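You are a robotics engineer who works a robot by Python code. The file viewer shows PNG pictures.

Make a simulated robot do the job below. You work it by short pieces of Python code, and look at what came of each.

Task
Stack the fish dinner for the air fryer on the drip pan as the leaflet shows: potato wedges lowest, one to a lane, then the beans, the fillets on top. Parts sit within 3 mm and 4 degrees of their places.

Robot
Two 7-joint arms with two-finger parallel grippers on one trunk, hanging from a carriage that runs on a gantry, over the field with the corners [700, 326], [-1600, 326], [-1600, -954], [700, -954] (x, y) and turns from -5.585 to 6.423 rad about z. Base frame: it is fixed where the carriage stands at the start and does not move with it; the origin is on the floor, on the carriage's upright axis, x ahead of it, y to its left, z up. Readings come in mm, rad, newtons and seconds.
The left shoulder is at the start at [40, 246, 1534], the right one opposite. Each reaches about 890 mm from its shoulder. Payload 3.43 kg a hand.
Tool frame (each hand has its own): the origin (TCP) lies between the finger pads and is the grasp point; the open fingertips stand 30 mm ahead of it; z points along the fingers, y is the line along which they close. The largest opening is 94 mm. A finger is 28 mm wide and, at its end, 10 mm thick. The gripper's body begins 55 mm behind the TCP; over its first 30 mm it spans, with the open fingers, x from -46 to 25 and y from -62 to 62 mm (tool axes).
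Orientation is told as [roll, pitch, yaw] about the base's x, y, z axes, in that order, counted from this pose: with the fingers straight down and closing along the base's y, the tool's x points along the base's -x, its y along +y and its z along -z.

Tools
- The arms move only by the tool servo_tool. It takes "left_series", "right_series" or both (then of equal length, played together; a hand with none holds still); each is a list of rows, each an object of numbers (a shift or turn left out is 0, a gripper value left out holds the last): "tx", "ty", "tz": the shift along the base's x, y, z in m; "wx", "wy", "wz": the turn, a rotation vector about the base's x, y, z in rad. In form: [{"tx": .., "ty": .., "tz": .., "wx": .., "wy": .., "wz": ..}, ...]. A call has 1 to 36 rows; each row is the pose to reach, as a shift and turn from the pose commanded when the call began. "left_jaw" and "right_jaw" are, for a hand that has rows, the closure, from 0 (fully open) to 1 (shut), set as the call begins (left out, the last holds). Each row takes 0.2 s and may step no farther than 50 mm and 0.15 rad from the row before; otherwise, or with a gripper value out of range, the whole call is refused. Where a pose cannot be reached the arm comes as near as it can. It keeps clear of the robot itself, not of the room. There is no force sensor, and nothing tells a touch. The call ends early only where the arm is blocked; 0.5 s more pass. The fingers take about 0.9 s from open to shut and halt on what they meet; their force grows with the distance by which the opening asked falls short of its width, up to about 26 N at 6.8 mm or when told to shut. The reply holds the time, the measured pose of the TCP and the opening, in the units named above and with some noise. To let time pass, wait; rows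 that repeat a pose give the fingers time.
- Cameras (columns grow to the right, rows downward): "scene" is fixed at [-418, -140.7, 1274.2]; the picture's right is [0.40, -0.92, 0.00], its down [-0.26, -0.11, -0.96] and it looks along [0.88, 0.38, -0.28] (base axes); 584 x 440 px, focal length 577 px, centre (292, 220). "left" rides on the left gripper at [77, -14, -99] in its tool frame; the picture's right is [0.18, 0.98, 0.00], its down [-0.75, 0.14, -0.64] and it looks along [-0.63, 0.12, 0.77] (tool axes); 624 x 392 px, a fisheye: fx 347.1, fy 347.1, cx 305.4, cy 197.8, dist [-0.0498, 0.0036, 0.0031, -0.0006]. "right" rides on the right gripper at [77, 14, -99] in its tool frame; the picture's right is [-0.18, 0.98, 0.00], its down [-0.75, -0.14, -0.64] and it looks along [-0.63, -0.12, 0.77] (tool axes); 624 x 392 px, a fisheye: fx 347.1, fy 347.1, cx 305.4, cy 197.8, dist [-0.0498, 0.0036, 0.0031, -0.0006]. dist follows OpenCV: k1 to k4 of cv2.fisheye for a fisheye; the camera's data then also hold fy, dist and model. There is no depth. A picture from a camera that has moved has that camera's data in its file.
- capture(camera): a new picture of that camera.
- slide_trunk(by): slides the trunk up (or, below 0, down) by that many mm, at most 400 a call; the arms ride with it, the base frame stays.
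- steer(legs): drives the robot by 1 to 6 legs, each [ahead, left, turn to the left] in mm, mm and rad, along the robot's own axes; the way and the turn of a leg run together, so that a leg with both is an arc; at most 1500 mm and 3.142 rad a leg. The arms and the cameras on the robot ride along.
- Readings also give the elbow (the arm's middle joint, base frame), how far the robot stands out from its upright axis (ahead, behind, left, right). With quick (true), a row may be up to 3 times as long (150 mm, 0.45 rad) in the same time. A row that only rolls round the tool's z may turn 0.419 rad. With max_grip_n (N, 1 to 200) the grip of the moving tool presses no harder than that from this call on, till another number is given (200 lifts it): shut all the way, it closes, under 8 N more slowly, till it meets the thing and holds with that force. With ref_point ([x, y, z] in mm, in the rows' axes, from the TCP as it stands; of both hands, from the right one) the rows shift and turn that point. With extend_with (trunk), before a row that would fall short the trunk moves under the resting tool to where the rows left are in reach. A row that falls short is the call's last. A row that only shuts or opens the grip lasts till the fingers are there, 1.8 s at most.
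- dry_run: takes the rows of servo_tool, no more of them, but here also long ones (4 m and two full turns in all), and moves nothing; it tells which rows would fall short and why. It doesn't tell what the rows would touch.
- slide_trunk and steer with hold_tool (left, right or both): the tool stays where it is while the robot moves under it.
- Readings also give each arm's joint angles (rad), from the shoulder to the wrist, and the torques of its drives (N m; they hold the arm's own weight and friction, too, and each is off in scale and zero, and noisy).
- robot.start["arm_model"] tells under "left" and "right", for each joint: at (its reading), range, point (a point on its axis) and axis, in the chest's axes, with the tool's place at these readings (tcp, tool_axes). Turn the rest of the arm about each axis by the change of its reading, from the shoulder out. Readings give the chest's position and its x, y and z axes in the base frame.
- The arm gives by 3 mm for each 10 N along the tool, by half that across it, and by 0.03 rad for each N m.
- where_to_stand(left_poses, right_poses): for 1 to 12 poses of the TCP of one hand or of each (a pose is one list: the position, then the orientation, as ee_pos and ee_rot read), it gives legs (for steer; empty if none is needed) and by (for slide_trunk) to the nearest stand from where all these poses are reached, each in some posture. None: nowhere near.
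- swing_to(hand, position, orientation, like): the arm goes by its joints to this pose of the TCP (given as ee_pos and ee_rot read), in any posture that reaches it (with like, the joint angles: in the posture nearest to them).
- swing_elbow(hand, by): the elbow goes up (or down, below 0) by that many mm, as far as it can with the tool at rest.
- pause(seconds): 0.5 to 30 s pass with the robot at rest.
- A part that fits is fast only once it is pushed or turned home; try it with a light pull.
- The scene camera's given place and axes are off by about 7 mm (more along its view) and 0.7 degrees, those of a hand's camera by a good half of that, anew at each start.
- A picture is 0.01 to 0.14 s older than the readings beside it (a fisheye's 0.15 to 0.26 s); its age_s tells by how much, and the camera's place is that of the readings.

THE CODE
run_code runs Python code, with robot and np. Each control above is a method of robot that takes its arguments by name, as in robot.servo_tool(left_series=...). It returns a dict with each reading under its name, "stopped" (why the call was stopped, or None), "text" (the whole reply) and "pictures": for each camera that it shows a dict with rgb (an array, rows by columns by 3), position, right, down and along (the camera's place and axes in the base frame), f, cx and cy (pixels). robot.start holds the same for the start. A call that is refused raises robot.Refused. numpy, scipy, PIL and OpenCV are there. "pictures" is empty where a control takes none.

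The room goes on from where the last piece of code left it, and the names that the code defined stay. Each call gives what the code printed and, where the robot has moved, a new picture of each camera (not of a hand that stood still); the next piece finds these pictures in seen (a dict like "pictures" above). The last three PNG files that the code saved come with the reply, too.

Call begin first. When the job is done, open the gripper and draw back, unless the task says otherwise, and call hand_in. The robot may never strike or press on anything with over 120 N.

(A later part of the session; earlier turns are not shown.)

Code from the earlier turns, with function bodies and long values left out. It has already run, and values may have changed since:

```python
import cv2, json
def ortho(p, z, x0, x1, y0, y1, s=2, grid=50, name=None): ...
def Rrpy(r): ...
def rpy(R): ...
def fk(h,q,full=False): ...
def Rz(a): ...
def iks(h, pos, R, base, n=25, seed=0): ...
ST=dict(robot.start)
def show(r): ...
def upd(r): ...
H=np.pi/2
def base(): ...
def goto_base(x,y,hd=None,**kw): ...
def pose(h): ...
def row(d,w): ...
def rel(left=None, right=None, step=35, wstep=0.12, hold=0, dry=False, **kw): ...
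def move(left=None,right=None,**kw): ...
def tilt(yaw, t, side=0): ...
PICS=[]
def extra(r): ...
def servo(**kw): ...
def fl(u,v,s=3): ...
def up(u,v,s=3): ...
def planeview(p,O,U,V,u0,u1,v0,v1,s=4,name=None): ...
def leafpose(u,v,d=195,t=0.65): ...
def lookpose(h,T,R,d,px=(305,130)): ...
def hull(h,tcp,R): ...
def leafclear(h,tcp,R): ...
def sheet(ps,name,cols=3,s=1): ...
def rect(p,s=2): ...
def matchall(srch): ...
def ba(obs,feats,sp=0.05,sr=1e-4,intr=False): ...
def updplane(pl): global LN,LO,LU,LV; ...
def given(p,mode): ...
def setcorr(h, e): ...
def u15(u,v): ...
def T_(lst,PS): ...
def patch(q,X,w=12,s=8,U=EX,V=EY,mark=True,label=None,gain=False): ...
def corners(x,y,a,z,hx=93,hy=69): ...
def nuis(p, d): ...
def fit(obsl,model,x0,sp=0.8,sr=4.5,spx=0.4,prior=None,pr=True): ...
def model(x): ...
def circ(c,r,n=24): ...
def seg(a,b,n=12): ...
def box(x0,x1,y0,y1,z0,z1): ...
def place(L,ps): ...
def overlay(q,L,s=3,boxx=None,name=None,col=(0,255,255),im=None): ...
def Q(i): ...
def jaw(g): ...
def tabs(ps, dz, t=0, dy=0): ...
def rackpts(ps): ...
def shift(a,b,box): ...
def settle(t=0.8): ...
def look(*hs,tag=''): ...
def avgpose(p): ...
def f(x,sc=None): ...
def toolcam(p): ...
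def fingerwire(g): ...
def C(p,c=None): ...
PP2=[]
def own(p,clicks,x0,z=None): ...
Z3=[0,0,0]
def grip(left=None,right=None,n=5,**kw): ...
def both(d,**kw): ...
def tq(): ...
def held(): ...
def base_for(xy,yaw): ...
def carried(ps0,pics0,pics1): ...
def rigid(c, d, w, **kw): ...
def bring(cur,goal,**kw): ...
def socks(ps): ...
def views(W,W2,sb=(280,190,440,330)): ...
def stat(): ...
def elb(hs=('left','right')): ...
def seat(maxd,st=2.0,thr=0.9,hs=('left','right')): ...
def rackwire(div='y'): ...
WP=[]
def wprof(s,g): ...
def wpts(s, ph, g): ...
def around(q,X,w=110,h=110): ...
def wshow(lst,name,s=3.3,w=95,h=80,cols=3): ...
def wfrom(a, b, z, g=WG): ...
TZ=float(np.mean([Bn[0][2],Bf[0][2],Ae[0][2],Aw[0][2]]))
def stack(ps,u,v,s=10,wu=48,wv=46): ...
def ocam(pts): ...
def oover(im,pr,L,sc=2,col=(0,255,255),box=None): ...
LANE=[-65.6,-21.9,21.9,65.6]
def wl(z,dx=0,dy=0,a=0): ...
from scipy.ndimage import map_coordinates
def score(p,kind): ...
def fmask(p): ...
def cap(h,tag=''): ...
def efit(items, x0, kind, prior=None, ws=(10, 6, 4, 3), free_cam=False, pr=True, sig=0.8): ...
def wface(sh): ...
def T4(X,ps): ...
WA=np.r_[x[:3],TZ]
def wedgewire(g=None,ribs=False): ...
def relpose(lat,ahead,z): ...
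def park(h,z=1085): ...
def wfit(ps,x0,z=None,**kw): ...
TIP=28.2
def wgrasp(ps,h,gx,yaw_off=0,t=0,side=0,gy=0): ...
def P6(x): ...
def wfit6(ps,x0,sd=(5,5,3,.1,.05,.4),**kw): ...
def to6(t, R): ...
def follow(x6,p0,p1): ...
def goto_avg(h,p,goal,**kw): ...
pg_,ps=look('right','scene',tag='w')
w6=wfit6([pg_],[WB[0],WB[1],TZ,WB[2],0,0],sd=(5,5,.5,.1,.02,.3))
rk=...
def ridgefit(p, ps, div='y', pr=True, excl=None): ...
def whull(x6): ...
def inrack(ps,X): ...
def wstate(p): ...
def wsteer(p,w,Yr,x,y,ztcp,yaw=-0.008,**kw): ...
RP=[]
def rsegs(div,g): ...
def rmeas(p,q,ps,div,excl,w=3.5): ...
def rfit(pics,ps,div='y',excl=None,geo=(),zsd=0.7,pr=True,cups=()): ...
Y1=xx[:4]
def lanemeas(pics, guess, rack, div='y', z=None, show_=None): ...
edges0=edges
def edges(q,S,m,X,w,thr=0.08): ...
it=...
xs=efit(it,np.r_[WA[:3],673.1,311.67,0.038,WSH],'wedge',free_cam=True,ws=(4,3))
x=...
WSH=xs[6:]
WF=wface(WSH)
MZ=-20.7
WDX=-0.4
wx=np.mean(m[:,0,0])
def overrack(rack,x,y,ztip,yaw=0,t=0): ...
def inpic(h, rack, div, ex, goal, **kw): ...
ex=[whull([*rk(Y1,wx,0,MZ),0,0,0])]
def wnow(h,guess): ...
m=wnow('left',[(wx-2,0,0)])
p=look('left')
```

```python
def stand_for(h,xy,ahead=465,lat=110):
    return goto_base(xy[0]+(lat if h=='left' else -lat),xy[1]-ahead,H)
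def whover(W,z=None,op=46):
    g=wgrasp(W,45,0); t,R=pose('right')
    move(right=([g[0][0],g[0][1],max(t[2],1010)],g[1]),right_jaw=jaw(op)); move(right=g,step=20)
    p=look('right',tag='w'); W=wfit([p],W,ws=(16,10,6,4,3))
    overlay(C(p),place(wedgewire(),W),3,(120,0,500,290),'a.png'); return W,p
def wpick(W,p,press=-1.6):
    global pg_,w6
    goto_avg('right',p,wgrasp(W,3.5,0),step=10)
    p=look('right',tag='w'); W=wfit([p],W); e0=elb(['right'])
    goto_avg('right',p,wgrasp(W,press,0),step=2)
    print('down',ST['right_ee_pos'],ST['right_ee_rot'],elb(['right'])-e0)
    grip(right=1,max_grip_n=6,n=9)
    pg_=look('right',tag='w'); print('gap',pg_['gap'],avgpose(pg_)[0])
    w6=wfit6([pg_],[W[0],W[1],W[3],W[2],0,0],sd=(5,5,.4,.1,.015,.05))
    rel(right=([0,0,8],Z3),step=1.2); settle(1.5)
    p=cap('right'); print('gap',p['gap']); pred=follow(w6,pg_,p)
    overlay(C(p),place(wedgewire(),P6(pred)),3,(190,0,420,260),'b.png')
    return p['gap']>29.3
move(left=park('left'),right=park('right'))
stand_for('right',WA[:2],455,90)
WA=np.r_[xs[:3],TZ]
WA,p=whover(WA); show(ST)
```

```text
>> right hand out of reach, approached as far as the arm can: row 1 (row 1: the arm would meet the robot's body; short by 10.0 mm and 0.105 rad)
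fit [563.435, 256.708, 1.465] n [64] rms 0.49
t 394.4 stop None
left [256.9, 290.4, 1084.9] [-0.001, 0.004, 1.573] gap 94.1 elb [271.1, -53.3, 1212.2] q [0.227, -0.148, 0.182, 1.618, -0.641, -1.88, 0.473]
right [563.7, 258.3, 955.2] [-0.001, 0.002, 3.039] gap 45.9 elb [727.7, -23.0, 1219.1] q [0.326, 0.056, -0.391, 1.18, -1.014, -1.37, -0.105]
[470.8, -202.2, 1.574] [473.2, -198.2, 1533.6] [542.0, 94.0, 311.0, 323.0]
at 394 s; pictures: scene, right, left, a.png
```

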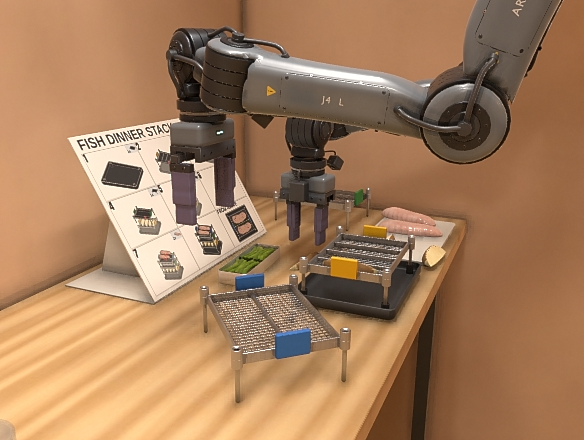

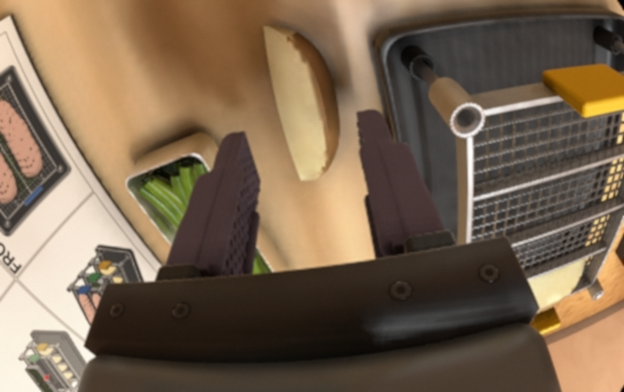

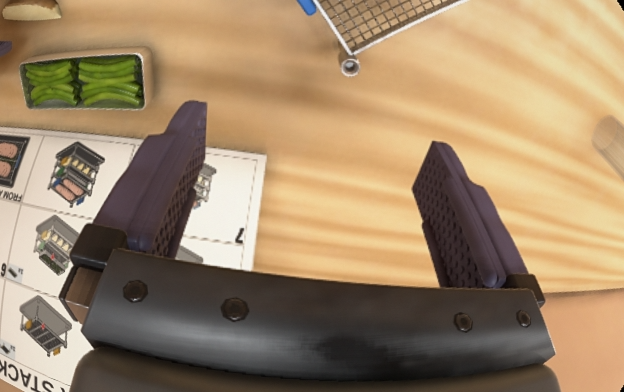

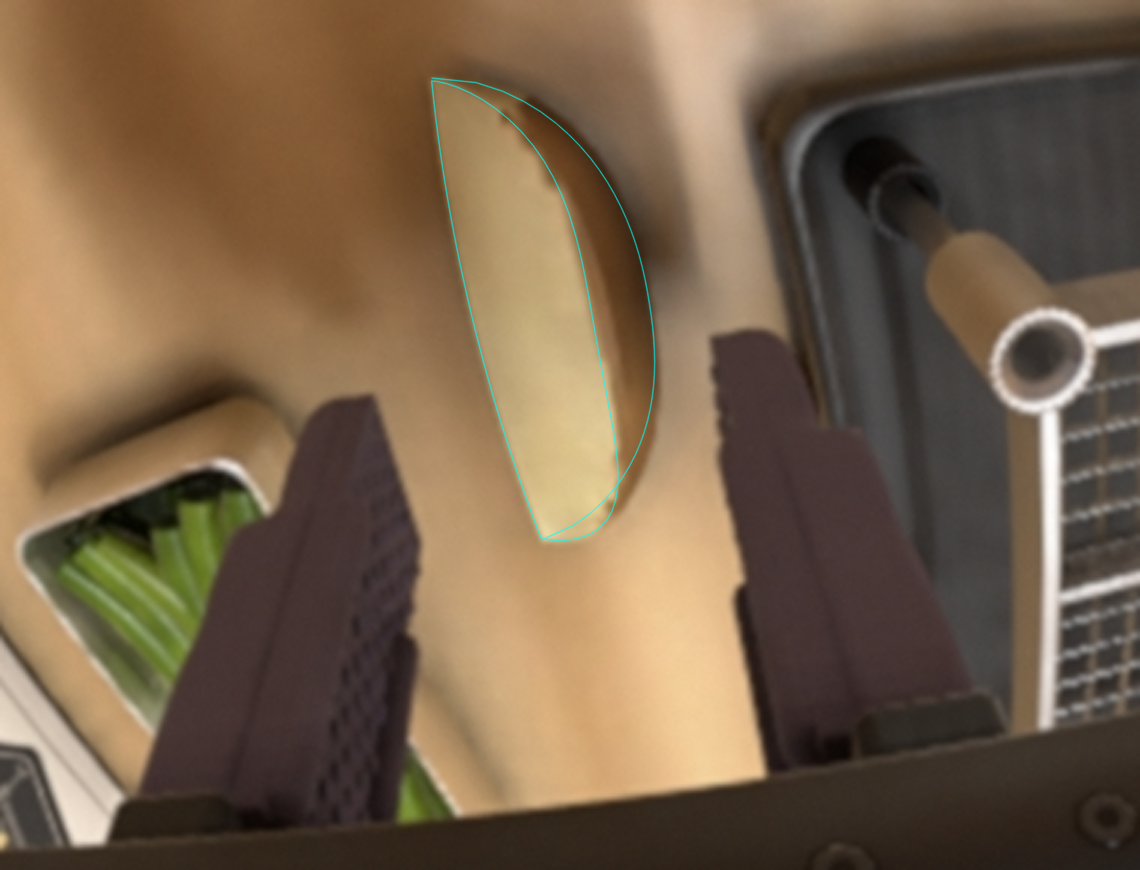

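```python
servo0=servo
def servo(**kw):
    r=servo0(**kw)
    if r['stopped'] or 'out of reach' in r['text']: raise RuntimeError('move fell short')
    return r
print(rfit([p],Y1,'y',ex,zsd=2)[0]-Y1)
ok=wpick(WA,p); print(ok)
```

```text
rack [485.746 126.84    0.011 959.075] [12] rms 0.19
[ 0.867  0.601 -0.001  0.398]
fit [562.477, 257.333, 1.468] n [55] rms 0.52
down [562.7, 257.3, 910.1] [0.001, 0.001, 3.041] [-1.65]
gap 30.5 [562.54  257.858 909.609]
fit [564.265, 256.646, 882.607, 1.469, 0.002, -0.019] n [47] rms 0.63
gap 30.5
True
at 405 s; pictures: scene, right, b.png
```

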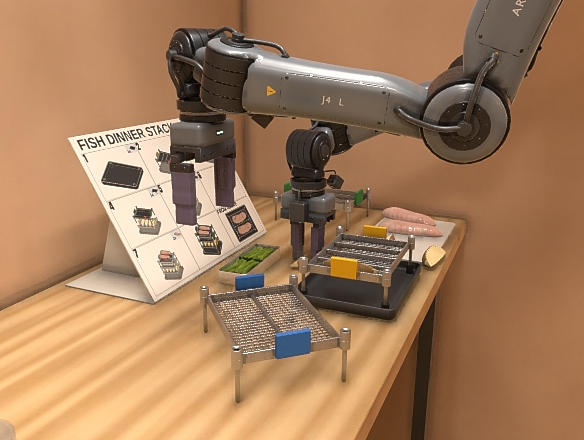

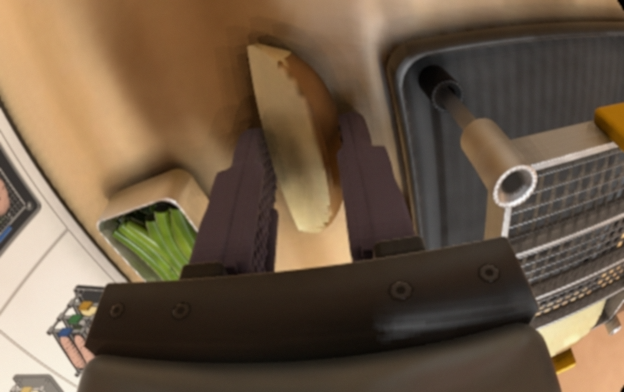

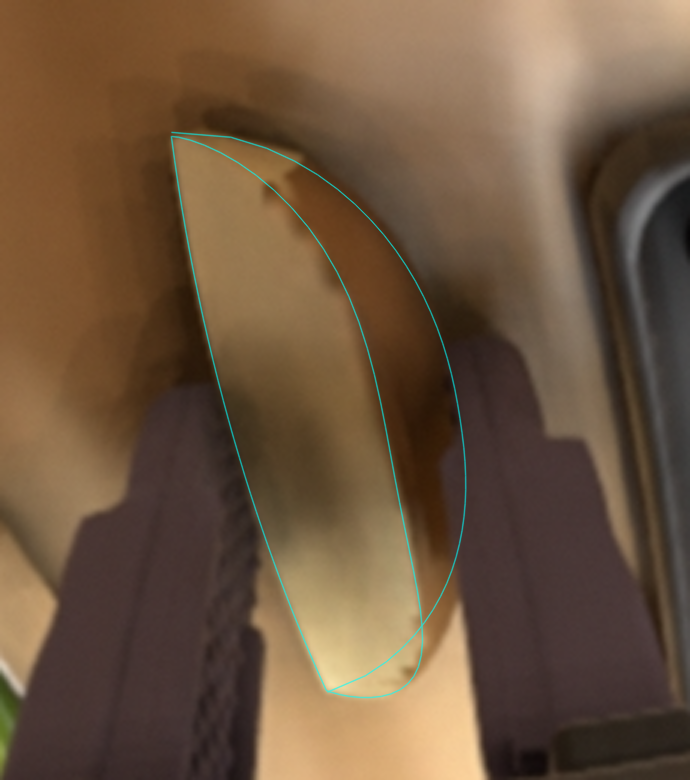

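```python
PLACED=[(-66.7,0,-0.01)]
def exl(): return [whull([*rk(Y1,g[0],g[1],MZ),Y1[2]+g[2],0,0]) for g in PLACED]
def wstate(p):
    pred=follow(w6,pg_,p); w=wfit6([p],pred,sd=(1,1,.3,.03,.01,.03),pr=False,ws=(6,4,3)); Yr,_=rfit([p],Y1,'y',exl()+[whull(w)],zsd=1.5,pr=False)
    t,R=avgpose(p); print('wedge',inrack(Yr,w[:3]).round(2),'pred',inrack(Yr,pred[:3]).round(2),'yaw',round(w[3]-Yr[2],3),'tcp',inrack(Yr,t).round(2),'gap',p['gap'],Yr.round(2))
    return w,Yr
def wsteer(p,w,Yr,x,y,ztip,yaw=-0.008,**kw):
    t,R=avgpose(p); g=rk(Yr,x,y,0); d=np.r_[(g-w[:3])[:2],Yr[3]+ztip+TIP-t[2]]
    return rel(right=(d,[0,0,Yr[2]+yaw-w[3]]),**kw)
def wcarry(x,zlift=1012):
    t,R=pose('right'); rel(right=([0,0,zlift-t[2]],Z3),step=12)
    assert ST['right_finger_gap']>29.3
    t,R=pose('right'); rel(right=(Z3,[0,0,Y1[2]-w6[3]]),wstep=0.08)
    t,_=pose('right'); g=rk(Y1,x,0); bx,by,bh,_=base(); goto_base(bx+g[0]-t[0],by+g[1]-t[1])
    assert ST['right_finger_gap']>29.3
def wlower(x,ztip):
    p=look('right',tag='w'); w,Yr=wstate(p); wsteer(p,w,Yr,x,0,12,step=8)
    p=look('right',tag='w'); w,Yr=wstate(p); wsteer(p,w,Yr,x,0,12); e0=elb(['right'])
    rel(right=([0,0,ztip+3-12],Z3),step=5)
    p=look('right',tag='w'); w,Yr=wstate(p); wsteer(p,w,Yr,x,0,ztip)
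    p=look('right',tag='w'); w,Yr=wstate(p); print(elb(['right'])-e0)
    overlay(C(p),place(wedgewire(),P6(w))+place(rackwire(),Yr),3.5,(130,0,480,270),'b.png')
def wrelease(x):
    grip(right=jaw(34.5),n=6); rel(right=([0,0,30],Z3),step=7); 
    move(right=overrack(Y1,x-8,-15,42,t=-0.15),right_jaw=0)
    p=look('right'); m=lanemeas([p],PLACED+[(x,0,0)],Y1,show_='a.png')[0]; return m
wcarry(LANE[1]+WDX); wlower(LANE[1]+WDX,-12.0)
```

```text
wedge [-22.98  -4.52  26.04] pred [-23.19  -3.88  26.04] yaw 0.004 tcp [-22.13  -2.11  53.05] gap 30.5 [484.69 126.39   0.01 959.02]
wedge [-22.05   0.25  13.31] pred [-22.05   0.47  13.31] yaw -0.007 tcp [-20.99   2.25  40.31] gap 30.5 [484.73 126.26   0.01 959.22]
wedge [-21.25   0.73  -7.28] pred [-21.36   0.68  -7.33] yaw -0.004 tcp [-20.26   2.48  19.67] gap 30.5 [484.87 126.06   0.01 958.77]
wedge [-22.75   0.19 -10.78] pred [-22.94   0.09 -10.82] yaw -0.013 tcp [-21.87   1.87  16.18] gap 30.5 [485.61 126.56   0.01 959.15]
[-0.14]
at 420 s; pictures: scene, right, left, b.png
```

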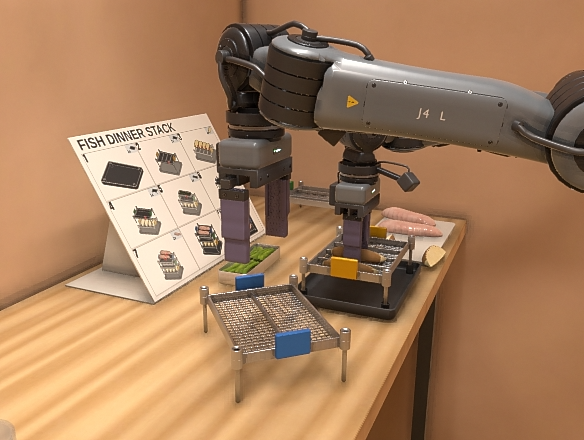

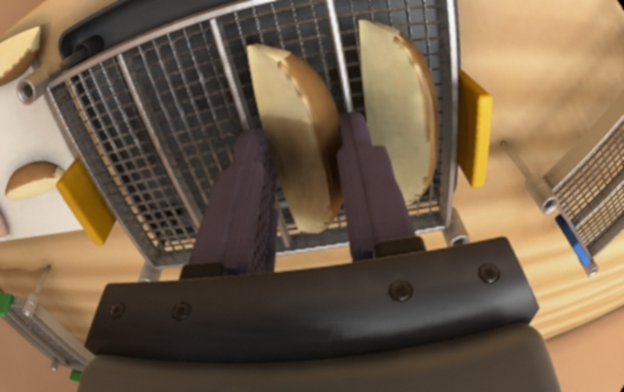

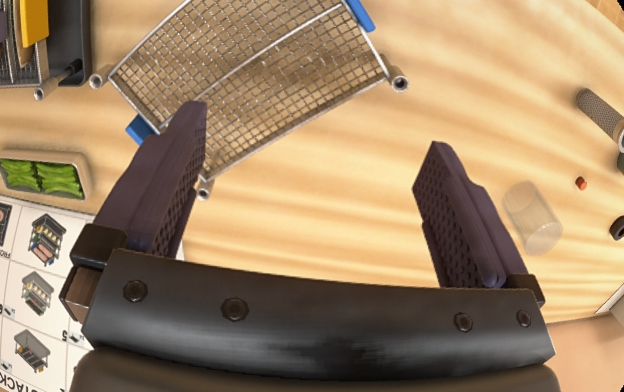

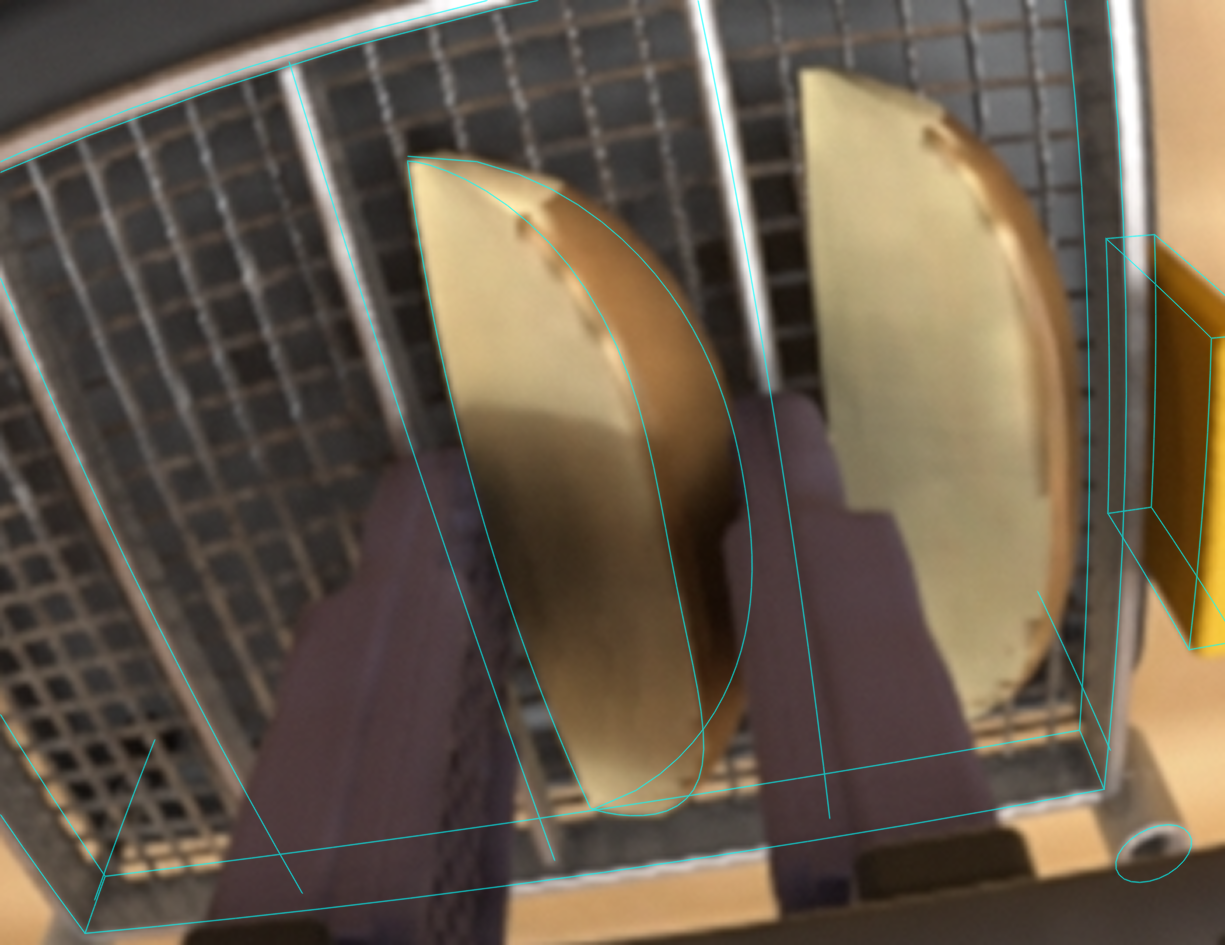

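```python
m=wrelease(LANE[1])
```

```text
169 [484.98 125.98   0.01 959.7 ] [[-66.6, -0.58, -0.0], [-22.59, 2.4, -0.0]]
at 424 s; pictures: scene, right, a.png
```

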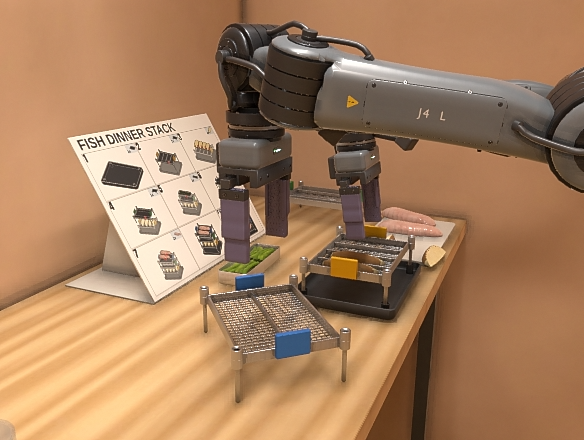

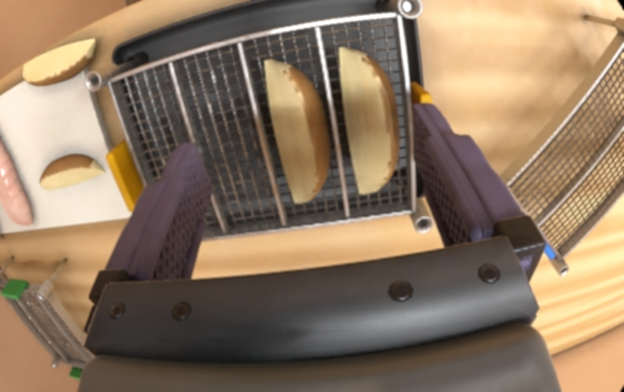

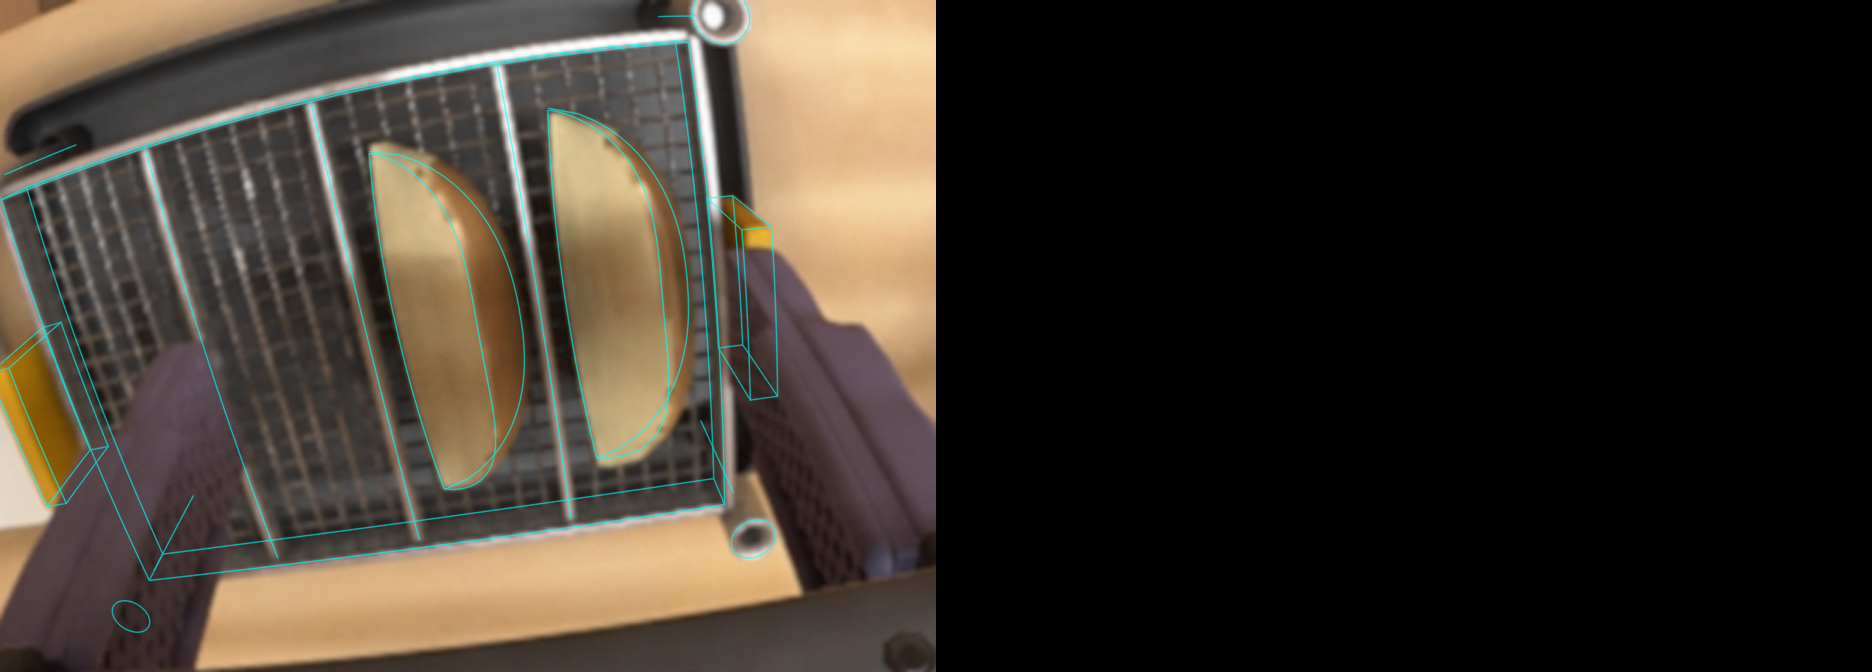

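```python
PLACED.append((-22.6,1,0))
move(right=(rk(Y1,-20,10,90),[0,0,H]))
goto_base(610,-400,H)
BP=[]
for pos,R in [([720,110,1020],tilt(H,-0.15)),([690,40,980],tilt(H,0)),([740,90,985],tilt(H+0.9,0.0)),([720,60,1000],tilt(H-0.5,0))]:
    try: move(right=(pos,R))
    except RuntimeError: pass
    BP.append(look('right',tag='board'))
sheet(BP,'a.png',2,1.5)
sheet([ortho(C(p),888,610,790,0,200,4,20) for p in (BP[0],BP[1],BP[2],RP[2])],'b.png',2)
```

```text
at 437 s; pictures: scene, right, left, a.png, b.png
```

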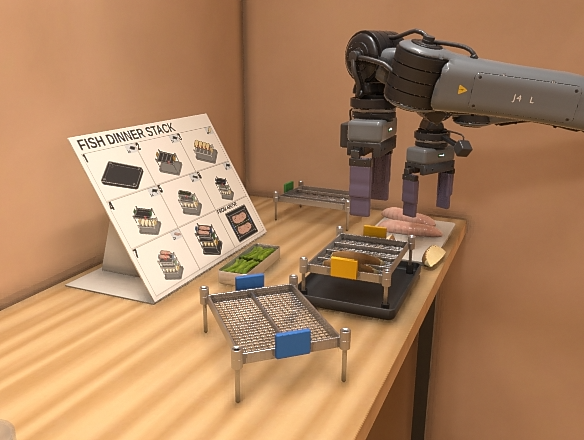

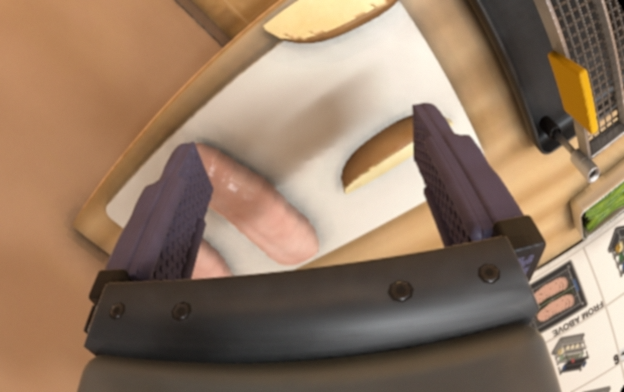

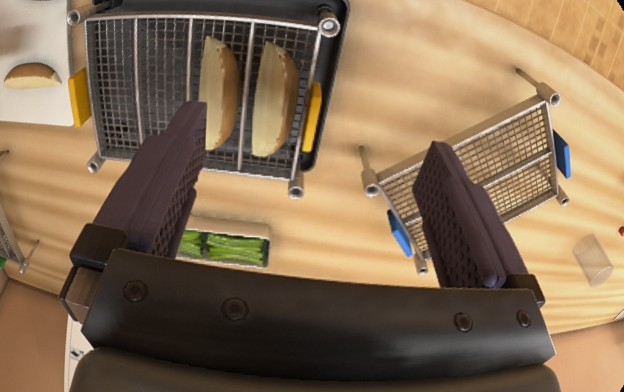

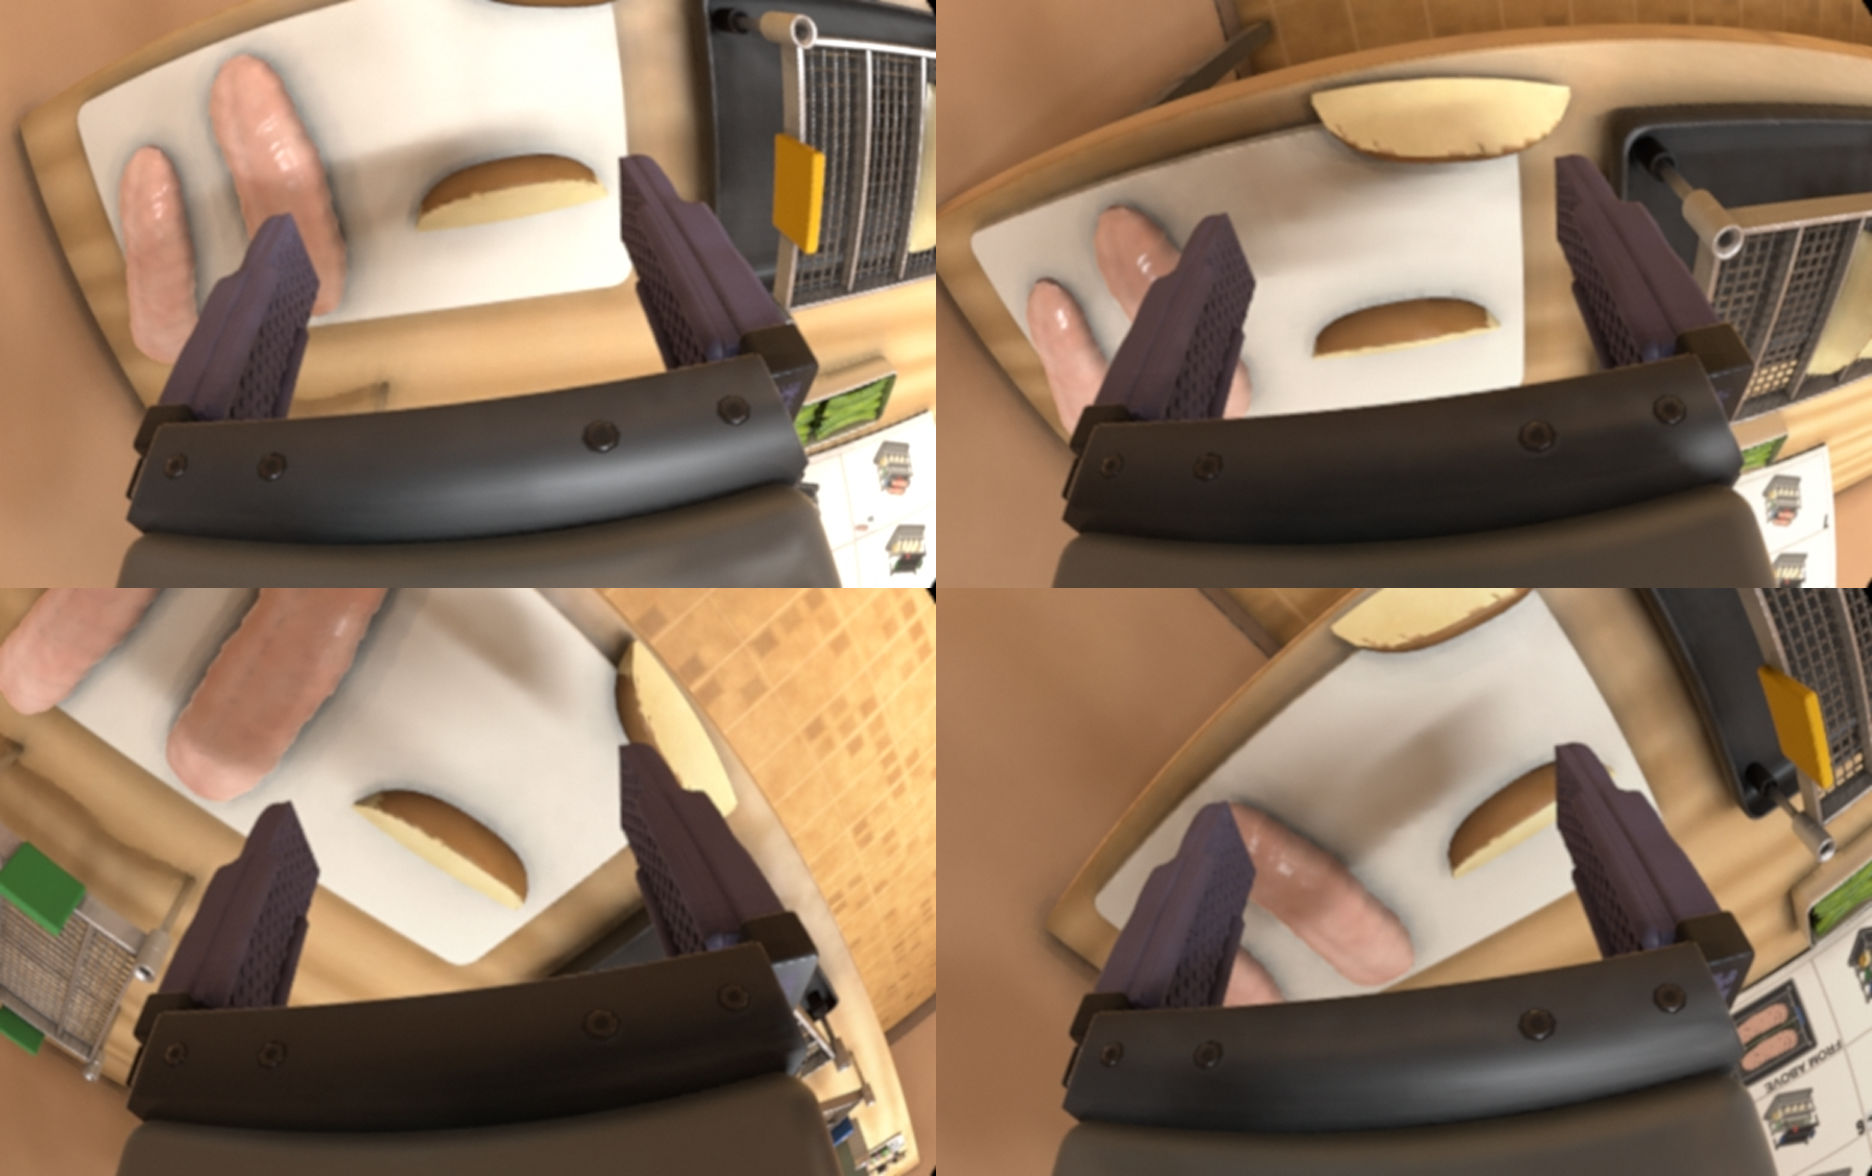

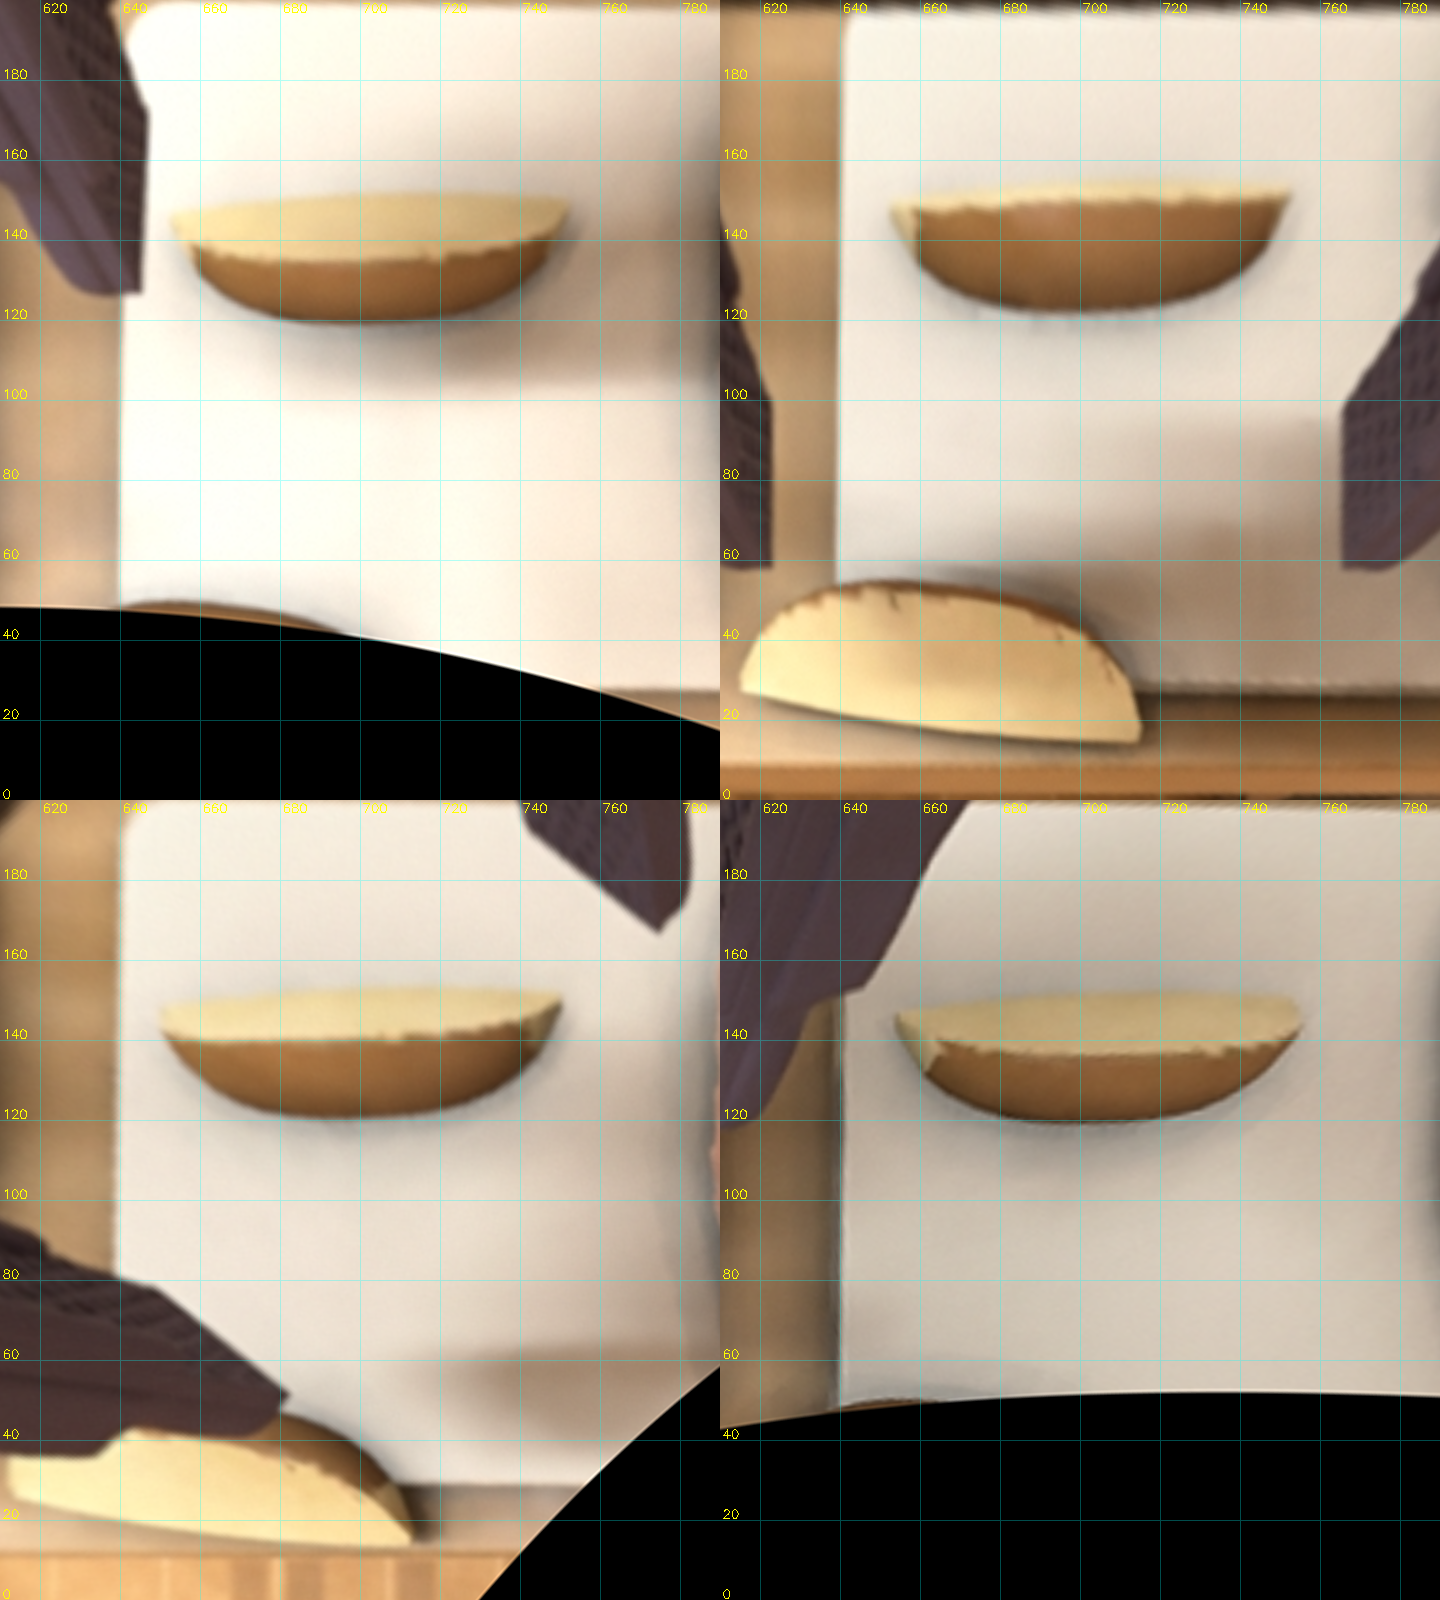

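```python
x=efit([(p,lambda x:T4(WF,x)) for p in (BP[0],BP[2],RP[2],RP[3],PP2[0])],[702,135,H+0.04,891],'wedge',free_cam=True); WC=x
wd=wfit6([BP[1],BP[2],BP[3],PP2[3],PP2[2],PICS[169]],[664,33,891,-H-0.12,0,0],sd=(9,9,9,.3,.2,.4),free_cam=True,ws=(16,10,6,4,3))
sheet([overlay(C(p),place(wedgewire(),P6(wd))+place(wedgewire(),WC),2.6,around(C(p),wd[:3],115,90)) for p in (BP[1],BP[2],BP[3],PP2[3],PP2[2],PICS[169])],'a.png',3)
S1=cap('scene'); overlay(C(S1),place(wedgewire(),P6(wd)),10,(400,225,470,285),'b.png');
```

```text
fit [702.451, 133.78, 1.606, 892.17] n [68, 67, 63, 63, 67] rms 0.47
fit [667.465, 32.636, 892.243, -1.7, 0.001, -0.031] n [61, 43, 33, 70, 24, 64] rms 0.53
at 437 s; pictures: a.png, b.png
```

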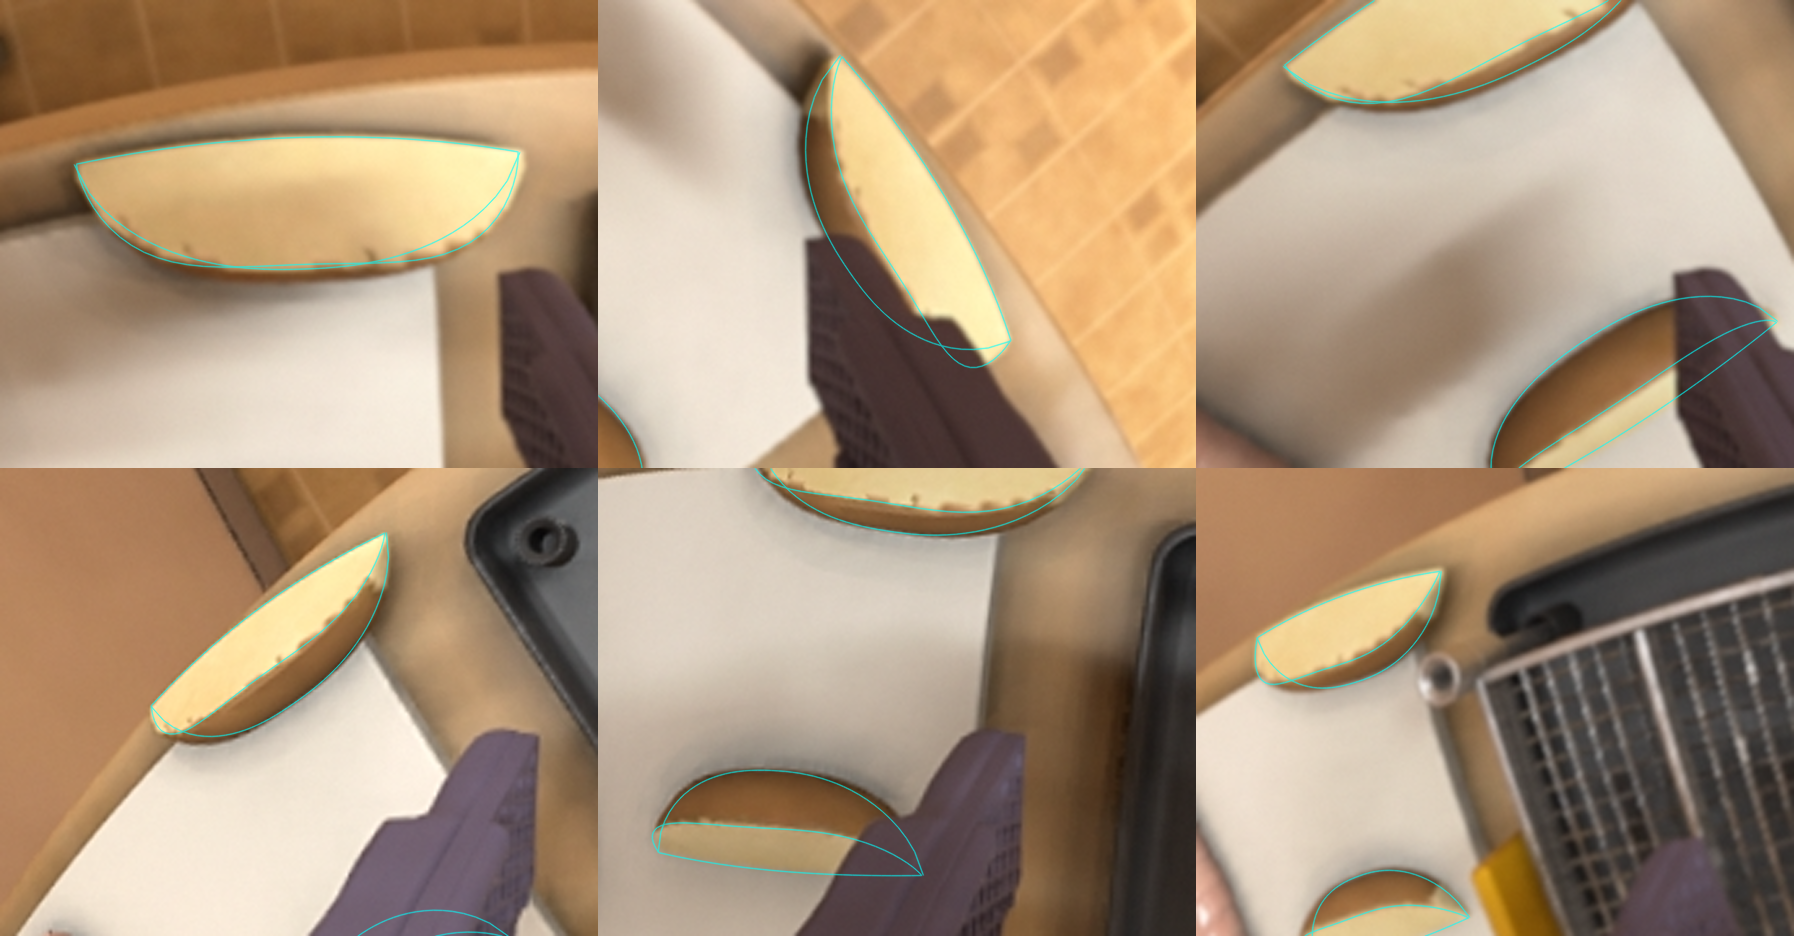

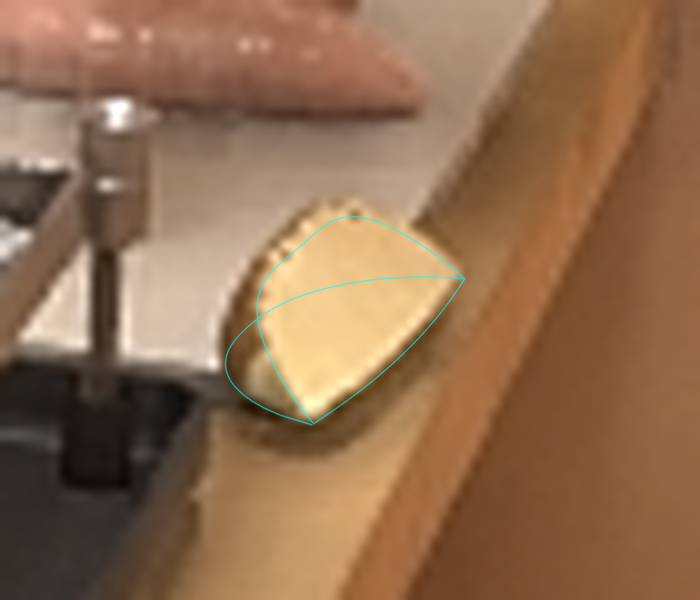

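```python
WD=np.array([wd[0],wd[1],wd[3],892.5]); WC[3]=892.5
move(right=([720,70,1020],[0,0,H]))
stand_for('right',WD[:2],470,110)
WD,p=whover(WD); show(ST)
```

```text
fit [668.166, 33.126, -1.694] n [62] rms 0.55
t 445.1 stop None
left [341.3, 52.0, 1084.1] [-0.001, 0.004, 1.573] gap 94.1 elb [356.0, -289.8, 1214.5] q [0.227, -0.148, 0.182, 1.618, -0.641, -1.88, 0.473]
right [667.0, 33.7, 965.8] [-0.004, -0.002, -0.13] gap 50.1 elb [763.5, -307.9, 1208.6] q [0.18, -0.089, -0.34, 1.312, 0.363, -1.513, 1.691]
[560.2, -436.9, 1.575] [556.9, -436.6, 1534.1] [542.0, 94.0, 311.0, 308.0]
at 445 s; pictures: scene, right, left, a.png
```

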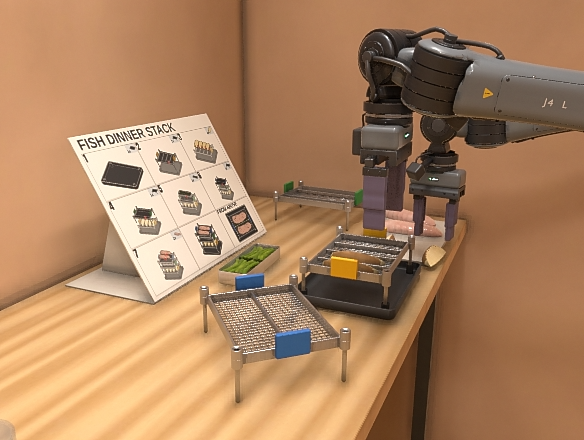

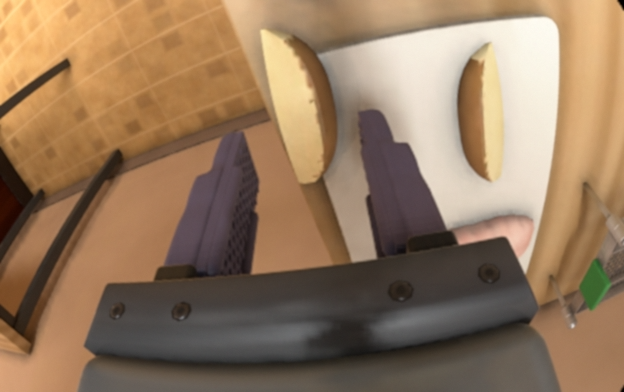

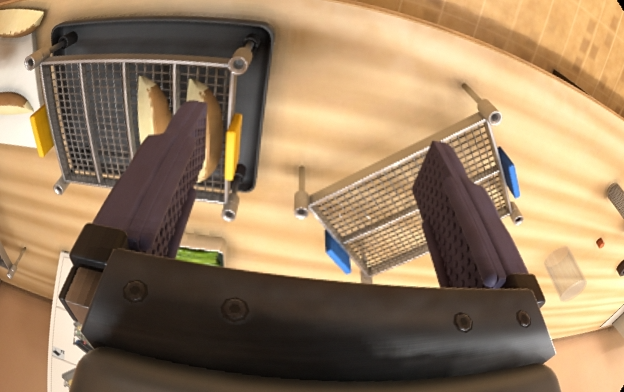

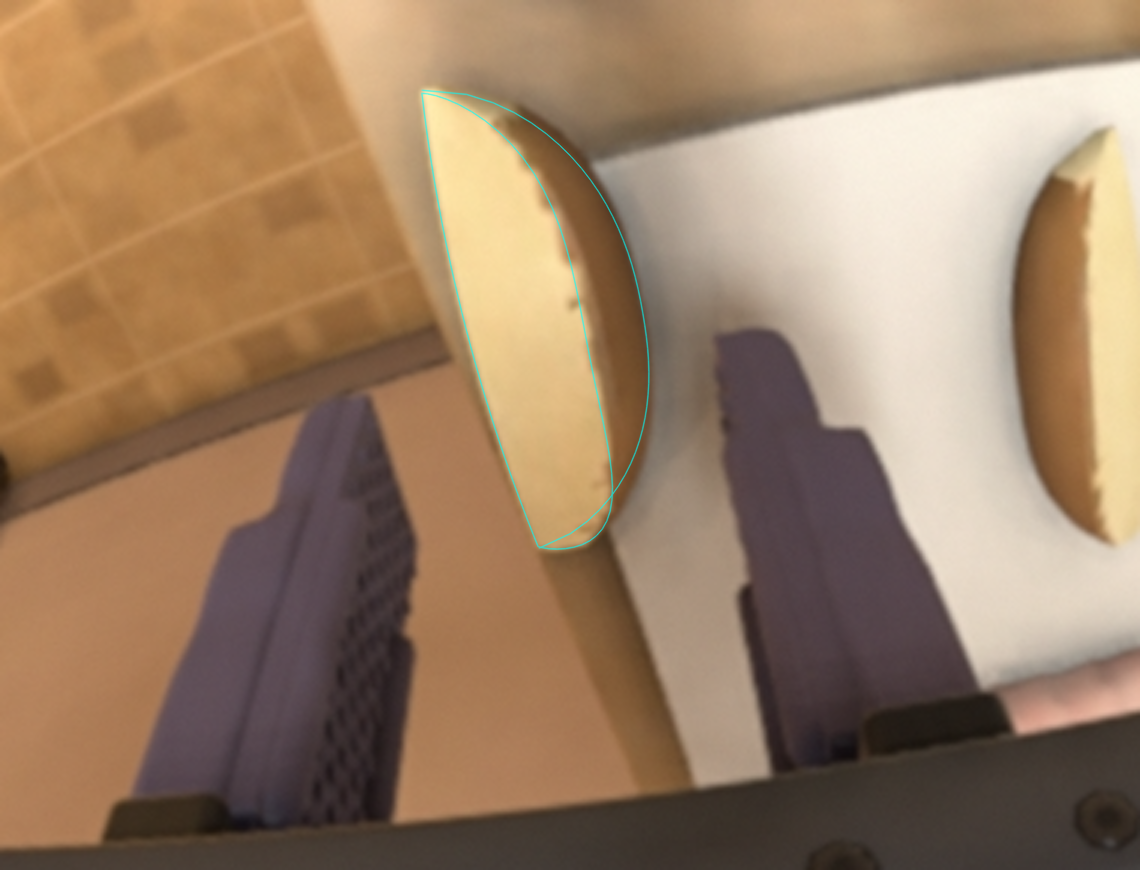

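```python
def wpick(W,p,press=-1.6):
    global pg_,w6
    goto_avg('right',p,wgrasp(W,3.5,0),step=10)
    p=look('right',tag='w'); W=wfit([p],W)
    e0=np.mean([(settle(0.5),elb(['right'])[0])[1] for _ in range(2)])
    goto_avg('right',p,wgrasp(W,press,0),step=2)
    for i in range(3):
        e=np.mean([elb(['right'])[0],(settle(0.5),elb(['right'])[0])[1]])-e0
        print('down',ST['right_ee_pos'],ST['right_ee_rot'],round(e,2))
        if e<-0.75 or i==2: break
        rel(right=([0,0,-1],Z3))
    grip(right=1,max_grip_n=6,n=9)
    pg_=look('right',tag='w'); print('gap',pg_['gap'],avgpose(pg_)[0])
    w6=wfit6([pg_],[W[0],W[1],W[3],W[2],0,0],sd=(5,5,.4,.1,.015,.05))
    rel(right=([0,0,8],Z3),step=1.2); settle(1.5)
    p=cap('right'); print('gap',p['gap']); pred=follow(w6,pg_,p)
    overlay(C(p),place(wedgewire(),P6(pred)),3,(190,0,420,260),'b.png')
    return p['gap']>29.3
ok=wpick(WD,p); print(ok)
```

```text
fit [667.011, 32.482, -1.698] n [48] rms 0.62
down [666.6, 33.7, 920.1] [0.004, -0.004, -0.122] -1.45
gap 30.5 [665.926  33.496 919.991]
fit [666.411, 34.509, 892.478, -1.7, -0.002, -0.014] n [37] rms 0.69
gap 30.5
True
at 458 s; pictures: scene, right, b.png
```

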